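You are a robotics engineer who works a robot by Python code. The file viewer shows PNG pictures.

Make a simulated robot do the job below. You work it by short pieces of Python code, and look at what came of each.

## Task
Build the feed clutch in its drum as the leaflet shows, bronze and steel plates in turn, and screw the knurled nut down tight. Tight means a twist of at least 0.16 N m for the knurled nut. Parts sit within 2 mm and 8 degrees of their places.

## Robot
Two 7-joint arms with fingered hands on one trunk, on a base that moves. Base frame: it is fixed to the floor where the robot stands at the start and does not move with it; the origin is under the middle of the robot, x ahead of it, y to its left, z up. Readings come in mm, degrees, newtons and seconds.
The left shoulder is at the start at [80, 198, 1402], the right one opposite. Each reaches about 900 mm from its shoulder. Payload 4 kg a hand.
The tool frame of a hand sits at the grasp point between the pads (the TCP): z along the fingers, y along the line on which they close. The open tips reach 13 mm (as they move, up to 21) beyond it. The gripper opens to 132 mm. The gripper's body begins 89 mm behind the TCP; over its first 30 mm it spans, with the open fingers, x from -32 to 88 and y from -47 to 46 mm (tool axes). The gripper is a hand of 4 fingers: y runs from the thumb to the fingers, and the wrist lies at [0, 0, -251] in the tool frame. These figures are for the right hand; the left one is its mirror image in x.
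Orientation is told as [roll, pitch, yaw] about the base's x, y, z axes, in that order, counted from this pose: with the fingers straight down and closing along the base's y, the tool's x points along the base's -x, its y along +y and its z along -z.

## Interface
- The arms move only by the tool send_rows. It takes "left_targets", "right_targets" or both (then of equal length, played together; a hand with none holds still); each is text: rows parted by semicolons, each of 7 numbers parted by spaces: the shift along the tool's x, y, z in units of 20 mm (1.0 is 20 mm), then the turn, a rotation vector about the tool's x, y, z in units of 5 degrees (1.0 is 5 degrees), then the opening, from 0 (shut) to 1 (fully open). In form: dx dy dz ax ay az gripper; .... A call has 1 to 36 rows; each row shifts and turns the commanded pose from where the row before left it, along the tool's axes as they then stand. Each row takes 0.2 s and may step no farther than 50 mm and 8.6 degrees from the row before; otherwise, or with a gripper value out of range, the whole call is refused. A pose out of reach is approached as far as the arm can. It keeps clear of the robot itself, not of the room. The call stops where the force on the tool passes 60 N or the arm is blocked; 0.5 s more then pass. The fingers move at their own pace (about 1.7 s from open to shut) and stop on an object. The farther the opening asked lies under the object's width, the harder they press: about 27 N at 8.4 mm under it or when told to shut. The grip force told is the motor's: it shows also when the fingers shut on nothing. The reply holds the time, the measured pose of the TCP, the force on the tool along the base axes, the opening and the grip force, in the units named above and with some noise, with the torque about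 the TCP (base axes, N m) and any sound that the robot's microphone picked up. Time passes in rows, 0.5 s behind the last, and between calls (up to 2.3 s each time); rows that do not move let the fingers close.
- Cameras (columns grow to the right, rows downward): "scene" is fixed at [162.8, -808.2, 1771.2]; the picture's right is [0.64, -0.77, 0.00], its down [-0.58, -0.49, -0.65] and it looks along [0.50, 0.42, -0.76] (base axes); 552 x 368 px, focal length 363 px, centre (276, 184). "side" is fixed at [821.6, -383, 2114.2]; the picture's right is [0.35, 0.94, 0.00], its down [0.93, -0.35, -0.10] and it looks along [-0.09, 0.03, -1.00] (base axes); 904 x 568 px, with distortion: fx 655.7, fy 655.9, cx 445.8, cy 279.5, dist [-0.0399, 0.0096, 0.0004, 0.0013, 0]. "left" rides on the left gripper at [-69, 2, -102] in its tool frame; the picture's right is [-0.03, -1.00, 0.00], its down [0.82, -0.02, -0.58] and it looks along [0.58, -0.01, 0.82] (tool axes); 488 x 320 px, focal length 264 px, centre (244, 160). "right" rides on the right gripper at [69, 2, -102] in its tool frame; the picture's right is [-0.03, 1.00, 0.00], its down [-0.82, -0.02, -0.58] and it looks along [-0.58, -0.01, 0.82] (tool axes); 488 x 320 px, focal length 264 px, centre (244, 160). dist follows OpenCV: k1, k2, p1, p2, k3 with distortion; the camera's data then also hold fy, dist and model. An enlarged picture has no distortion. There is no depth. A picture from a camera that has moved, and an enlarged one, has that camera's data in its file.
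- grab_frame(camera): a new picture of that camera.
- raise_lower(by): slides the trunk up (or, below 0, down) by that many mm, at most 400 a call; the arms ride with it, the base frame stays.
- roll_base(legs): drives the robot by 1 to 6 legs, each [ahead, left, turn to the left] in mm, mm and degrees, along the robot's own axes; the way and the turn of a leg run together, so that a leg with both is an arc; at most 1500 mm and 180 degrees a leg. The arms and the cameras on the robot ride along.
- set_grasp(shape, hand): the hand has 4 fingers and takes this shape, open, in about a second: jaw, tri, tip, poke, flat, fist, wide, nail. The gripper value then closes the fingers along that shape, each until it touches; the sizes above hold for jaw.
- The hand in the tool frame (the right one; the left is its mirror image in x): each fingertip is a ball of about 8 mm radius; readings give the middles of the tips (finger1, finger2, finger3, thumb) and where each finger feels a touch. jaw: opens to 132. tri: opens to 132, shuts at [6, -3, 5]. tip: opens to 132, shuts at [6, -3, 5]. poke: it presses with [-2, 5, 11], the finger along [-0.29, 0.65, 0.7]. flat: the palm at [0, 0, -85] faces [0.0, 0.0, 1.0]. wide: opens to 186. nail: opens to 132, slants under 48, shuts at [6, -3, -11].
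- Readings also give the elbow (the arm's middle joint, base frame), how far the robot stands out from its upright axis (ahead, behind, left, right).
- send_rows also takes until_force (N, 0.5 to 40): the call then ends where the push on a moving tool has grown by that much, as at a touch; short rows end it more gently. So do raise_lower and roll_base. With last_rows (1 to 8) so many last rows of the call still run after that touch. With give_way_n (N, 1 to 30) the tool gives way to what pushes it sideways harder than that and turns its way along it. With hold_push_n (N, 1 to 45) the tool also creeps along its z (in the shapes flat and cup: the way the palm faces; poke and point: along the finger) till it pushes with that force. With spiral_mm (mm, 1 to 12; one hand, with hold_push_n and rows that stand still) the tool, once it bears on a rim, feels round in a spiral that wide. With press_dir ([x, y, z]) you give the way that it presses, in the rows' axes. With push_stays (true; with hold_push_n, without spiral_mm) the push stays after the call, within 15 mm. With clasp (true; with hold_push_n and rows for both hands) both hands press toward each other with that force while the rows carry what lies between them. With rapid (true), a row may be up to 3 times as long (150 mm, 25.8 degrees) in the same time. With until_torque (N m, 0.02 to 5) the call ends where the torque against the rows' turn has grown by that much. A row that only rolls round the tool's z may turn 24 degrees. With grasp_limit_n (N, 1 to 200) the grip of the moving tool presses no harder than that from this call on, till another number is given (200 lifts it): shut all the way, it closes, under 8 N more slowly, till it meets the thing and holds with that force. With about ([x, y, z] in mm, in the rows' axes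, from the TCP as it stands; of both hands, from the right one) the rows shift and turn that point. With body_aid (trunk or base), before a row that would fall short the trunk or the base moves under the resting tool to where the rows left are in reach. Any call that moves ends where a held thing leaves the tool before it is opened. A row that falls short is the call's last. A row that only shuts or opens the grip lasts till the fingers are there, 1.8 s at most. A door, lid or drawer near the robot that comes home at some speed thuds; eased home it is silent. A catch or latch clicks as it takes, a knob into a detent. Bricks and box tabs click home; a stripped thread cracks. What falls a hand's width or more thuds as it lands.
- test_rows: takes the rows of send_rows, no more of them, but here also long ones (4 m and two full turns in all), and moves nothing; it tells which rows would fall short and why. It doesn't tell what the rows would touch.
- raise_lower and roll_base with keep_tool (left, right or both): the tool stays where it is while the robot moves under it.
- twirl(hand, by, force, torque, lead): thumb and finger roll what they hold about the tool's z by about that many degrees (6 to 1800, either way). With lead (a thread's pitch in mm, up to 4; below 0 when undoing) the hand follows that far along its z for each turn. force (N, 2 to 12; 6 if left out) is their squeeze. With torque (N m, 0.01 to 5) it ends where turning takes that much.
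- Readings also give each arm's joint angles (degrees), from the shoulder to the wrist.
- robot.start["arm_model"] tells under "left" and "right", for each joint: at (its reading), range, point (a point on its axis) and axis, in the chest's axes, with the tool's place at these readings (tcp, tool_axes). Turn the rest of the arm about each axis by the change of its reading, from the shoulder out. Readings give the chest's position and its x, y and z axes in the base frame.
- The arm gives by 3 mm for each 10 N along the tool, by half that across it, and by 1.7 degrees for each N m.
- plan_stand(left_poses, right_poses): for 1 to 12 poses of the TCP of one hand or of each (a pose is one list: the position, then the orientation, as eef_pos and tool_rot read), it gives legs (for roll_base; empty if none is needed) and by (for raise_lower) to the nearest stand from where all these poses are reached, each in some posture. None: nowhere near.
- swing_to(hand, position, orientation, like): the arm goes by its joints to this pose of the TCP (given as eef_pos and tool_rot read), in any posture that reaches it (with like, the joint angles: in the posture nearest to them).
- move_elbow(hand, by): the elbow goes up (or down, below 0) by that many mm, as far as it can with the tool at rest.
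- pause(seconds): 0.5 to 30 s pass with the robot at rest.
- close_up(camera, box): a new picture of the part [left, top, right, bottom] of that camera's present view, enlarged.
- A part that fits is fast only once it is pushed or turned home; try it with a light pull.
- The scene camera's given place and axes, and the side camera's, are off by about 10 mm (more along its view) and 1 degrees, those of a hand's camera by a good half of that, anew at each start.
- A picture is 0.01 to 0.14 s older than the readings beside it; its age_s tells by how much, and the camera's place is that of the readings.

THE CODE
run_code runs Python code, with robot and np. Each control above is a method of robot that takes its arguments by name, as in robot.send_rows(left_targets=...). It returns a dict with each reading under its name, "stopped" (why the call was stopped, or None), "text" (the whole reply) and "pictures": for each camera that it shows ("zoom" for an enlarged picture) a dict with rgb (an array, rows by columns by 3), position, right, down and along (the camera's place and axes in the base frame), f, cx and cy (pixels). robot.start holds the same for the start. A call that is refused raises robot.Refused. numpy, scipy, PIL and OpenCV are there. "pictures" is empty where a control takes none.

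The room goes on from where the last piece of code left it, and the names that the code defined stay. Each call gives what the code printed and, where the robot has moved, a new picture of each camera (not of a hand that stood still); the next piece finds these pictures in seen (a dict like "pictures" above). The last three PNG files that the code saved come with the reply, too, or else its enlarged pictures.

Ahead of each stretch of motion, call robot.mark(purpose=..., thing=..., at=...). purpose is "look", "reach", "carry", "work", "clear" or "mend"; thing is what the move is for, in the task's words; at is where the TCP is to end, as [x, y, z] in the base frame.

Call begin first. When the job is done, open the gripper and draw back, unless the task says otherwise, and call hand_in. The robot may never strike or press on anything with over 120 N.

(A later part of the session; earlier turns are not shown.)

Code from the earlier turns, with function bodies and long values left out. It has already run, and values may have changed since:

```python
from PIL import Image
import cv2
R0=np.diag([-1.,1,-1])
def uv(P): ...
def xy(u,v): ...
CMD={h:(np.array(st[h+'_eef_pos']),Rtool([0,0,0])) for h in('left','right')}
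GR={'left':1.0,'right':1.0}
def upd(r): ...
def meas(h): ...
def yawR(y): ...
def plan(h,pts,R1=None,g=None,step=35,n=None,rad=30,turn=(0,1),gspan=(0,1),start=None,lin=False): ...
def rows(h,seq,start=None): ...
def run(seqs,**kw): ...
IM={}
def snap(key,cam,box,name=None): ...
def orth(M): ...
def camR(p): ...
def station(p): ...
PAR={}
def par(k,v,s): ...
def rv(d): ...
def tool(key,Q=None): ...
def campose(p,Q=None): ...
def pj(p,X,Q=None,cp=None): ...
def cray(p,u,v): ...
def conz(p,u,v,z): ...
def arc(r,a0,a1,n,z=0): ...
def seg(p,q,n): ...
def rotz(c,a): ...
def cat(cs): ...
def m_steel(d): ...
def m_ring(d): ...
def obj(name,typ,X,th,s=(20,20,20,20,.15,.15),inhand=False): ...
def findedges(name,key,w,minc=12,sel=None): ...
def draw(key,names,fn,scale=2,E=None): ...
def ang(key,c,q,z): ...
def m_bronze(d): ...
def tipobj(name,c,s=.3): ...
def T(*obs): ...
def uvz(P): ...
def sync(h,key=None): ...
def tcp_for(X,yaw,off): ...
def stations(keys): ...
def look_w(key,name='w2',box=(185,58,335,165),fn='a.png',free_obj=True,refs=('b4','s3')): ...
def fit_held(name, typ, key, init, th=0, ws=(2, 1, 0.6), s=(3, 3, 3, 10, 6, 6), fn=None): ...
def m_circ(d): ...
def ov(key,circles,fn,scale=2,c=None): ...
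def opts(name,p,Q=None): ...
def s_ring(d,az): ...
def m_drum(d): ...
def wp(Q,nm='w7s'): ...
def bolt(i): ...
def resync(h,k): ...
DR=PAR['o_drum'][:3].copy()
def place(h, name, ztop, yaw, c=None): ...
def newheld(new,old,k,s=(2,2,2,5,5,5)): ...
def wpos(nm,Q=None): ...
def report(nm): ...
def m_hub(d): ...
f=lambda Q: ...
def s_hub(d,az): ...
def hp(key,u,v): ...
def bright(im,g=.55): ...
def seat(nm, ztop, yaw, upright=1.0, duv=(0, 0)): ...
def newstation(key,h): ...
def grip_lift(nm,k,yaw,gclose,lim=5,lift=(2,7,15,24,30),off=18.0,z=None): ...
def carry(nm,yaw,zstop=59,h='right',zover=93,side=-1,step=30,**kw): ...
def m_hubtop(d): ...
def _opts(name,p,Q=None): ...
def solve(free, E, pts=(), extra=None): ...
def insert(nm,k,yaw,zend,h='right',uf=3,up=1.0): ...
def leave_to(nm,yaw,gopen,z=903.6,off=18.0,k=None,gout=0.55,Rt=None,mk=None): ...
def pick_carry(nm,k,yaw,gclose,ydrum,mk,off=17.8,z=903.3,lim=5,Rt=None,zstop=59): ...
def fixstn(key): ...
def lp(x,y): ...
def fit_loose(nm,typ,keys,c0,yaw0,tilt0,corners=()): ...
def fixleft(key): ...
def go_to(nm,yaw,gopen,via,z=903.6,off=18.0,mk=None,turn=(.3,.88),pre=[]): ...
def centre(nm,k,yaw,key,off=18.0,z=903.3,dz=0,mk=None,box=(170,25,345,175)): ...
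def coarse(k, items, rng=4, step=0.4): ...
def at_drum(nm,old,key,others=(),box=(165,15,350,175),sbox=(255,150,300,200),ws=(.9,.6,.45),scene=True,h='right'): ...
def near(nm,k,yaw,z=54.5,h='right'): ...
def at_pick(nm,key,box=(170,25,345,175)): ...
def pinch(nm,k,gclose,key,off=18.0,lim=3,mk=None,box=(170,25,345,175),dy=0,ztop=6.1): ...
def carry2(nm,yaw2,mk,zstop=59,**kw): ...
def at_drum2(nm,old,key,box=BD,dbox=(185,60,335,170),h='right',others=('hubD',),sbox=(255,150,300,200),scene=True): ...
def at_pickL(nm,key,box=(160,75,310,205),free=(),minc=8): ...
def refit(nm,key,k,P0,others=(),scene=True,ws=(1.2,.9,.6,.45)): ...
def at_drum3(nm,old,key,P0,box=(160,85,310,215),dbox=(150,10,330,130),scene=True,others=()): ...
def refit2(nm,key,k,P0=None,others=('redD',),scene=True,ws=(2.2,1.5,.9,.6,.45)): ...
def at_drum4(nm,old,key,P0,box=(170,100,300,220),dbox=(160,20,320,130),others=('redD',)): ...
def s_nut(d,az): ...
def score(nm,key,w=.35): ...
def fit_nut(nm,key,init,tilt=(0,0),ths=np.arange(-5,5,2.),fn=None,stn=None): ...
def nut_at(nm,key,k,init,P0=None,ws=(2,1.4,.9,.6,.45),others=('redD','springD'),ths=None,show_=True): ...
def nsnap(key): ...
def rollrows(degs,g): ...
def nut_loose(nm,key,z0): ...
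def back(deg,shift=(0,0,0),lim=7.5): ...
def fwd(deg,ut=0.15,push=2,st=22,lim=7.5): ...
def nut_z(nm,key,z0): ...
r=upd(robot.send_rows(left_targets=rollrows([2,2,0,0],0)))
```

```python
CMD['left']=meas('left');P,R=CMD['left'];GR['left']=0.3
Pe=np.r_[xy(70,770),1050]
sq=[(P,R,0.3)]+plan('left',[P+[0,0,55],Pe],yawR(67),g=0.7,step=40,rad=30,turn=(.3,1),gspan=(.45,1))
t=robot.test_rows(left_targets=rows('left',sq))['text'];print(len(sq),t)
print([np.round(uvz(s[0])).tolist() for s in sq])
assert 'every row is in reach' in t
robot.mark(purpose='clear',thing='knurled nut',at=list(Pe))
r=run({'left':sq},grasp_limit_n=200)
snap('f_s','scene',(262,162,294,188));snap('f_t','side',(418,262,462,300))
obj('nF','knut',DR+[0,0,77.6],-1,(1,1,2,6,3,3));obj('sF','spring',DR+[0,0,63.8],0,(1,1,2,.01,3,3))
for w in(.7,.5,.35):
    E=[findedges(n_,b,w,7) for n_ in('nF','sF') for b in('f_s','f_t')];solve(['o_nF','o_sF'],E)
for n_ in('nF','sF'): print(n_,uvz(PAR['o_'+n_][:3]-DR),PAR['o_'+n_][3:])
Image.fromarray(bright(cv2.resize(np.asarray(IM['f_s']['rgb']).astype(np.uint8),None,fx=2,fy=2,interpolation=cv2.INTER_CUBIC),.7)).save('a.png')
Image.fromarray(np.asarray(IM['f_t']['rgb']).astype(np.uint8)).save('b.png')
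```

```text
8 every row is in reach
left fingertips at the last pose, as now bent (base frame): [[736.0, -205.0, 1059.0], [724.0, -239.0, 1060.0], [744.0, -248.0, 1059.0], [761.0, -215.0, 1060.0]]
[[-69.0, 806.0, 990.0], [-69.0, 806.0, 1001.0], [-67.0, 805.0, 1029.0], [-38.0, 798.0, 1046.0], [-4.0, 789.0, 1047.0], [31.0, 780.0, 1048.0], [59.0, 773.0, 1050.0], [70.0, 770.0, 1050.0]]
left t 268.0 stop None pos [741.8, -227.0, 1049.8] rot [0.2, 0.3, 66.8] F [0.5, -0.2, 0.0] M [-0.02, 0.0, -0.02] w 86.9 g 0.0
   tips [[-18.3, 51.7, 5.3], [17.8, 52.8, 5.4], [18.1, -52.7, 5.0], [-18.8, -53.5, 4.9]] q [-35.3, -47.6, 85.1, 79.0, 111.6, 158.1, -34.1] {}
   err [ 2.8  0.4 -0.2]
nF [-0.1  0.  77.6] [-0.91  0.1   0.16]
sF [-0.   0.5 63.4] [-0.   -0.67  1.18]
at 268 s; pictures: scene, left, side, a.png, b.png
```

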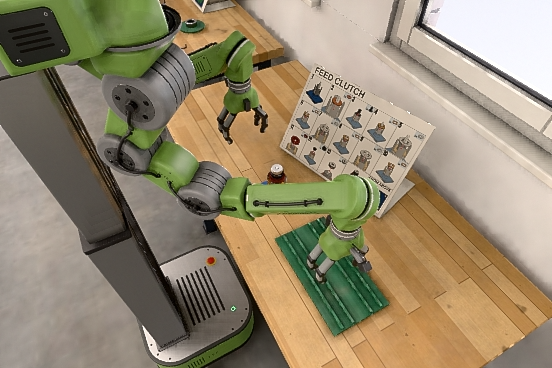

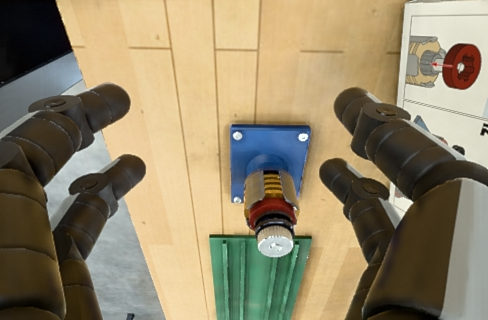

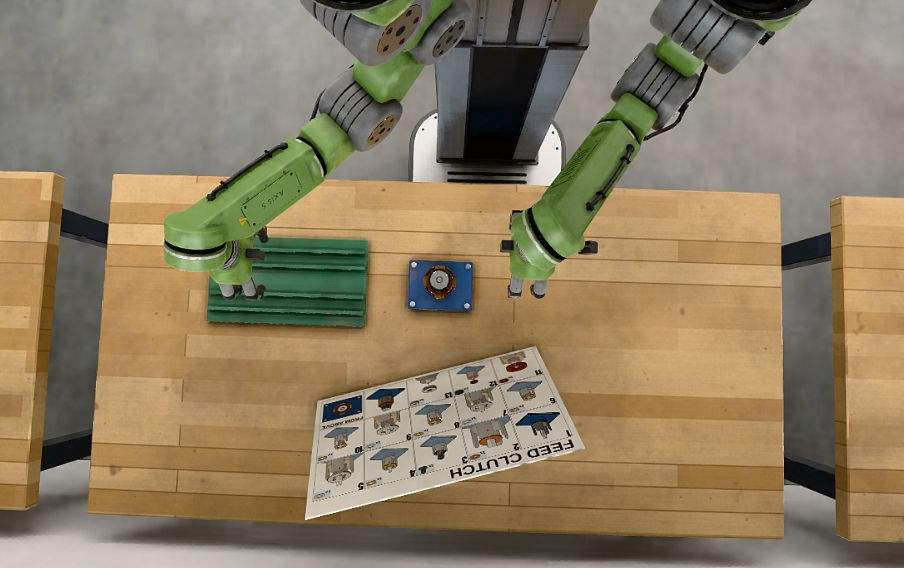

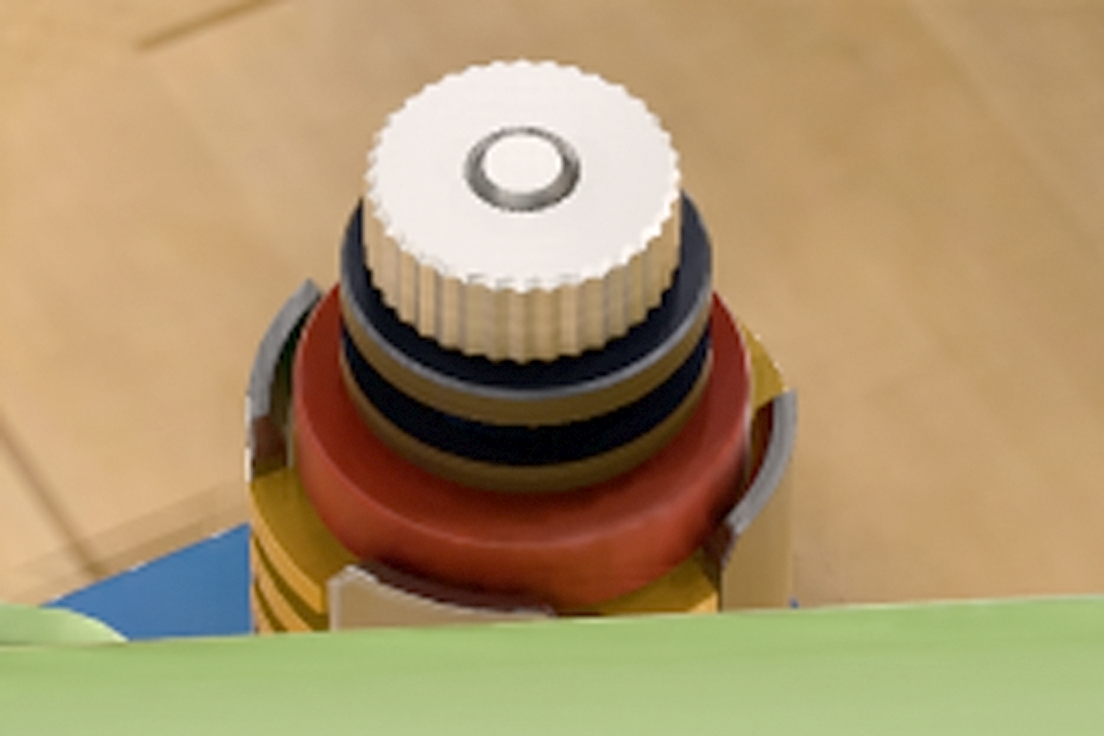

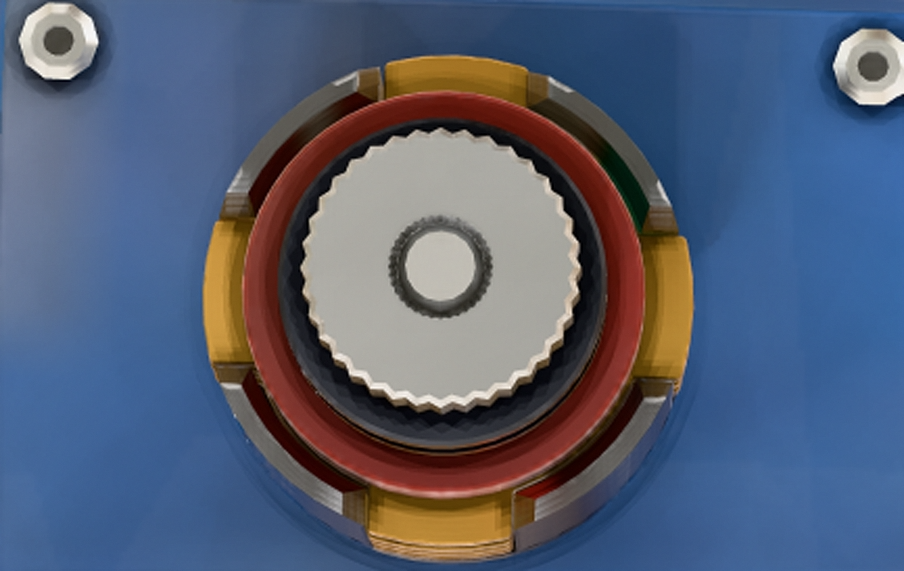

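```python
snap('f_l','left',(215,150,335,265));Image.fromarray(bright(cv2.resize(np.asarray(IM['f_l']['rgb']).astype(np.uint8)[::-1,::-1],None,fx=2.5,fy=2.5,interpolation=cv2.INTER_CUBIC),.8)).save('a.png')
```

```text
at 268 s; pictures: a.png
```

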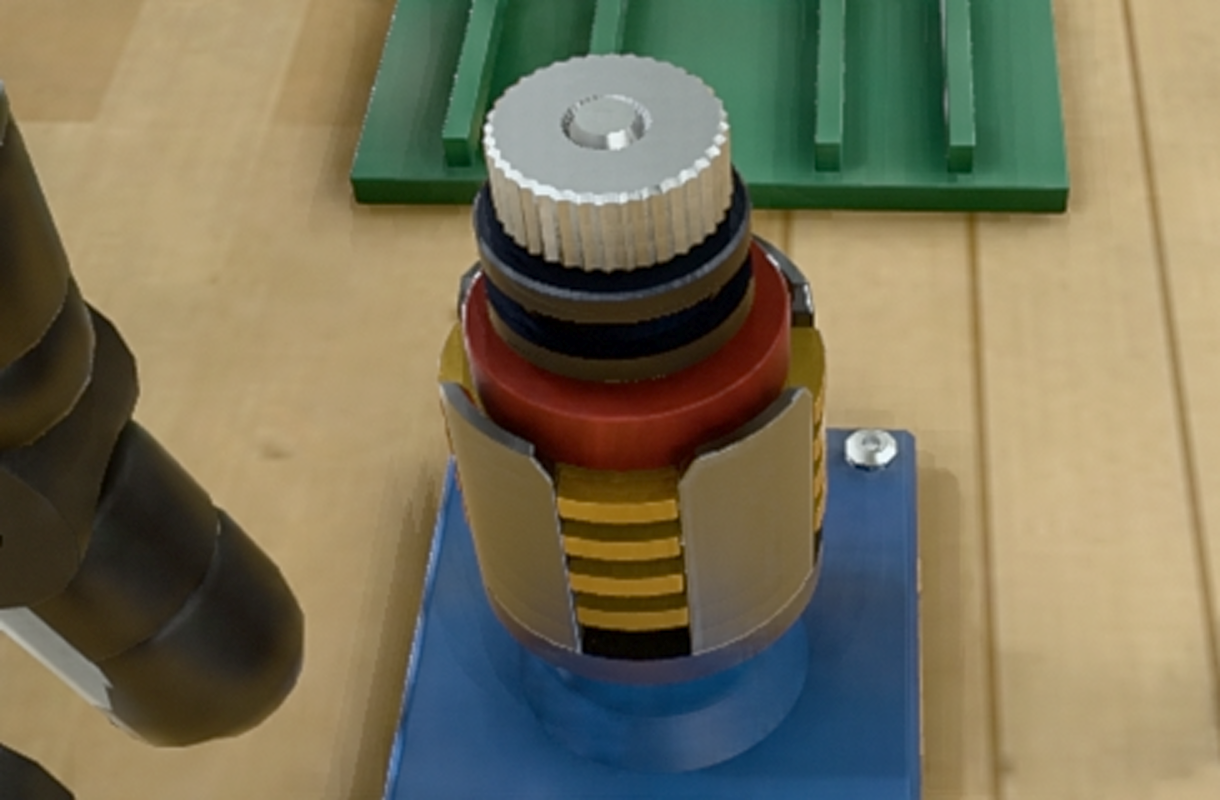

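Request:
hand_in()

```text
Handed in.
```

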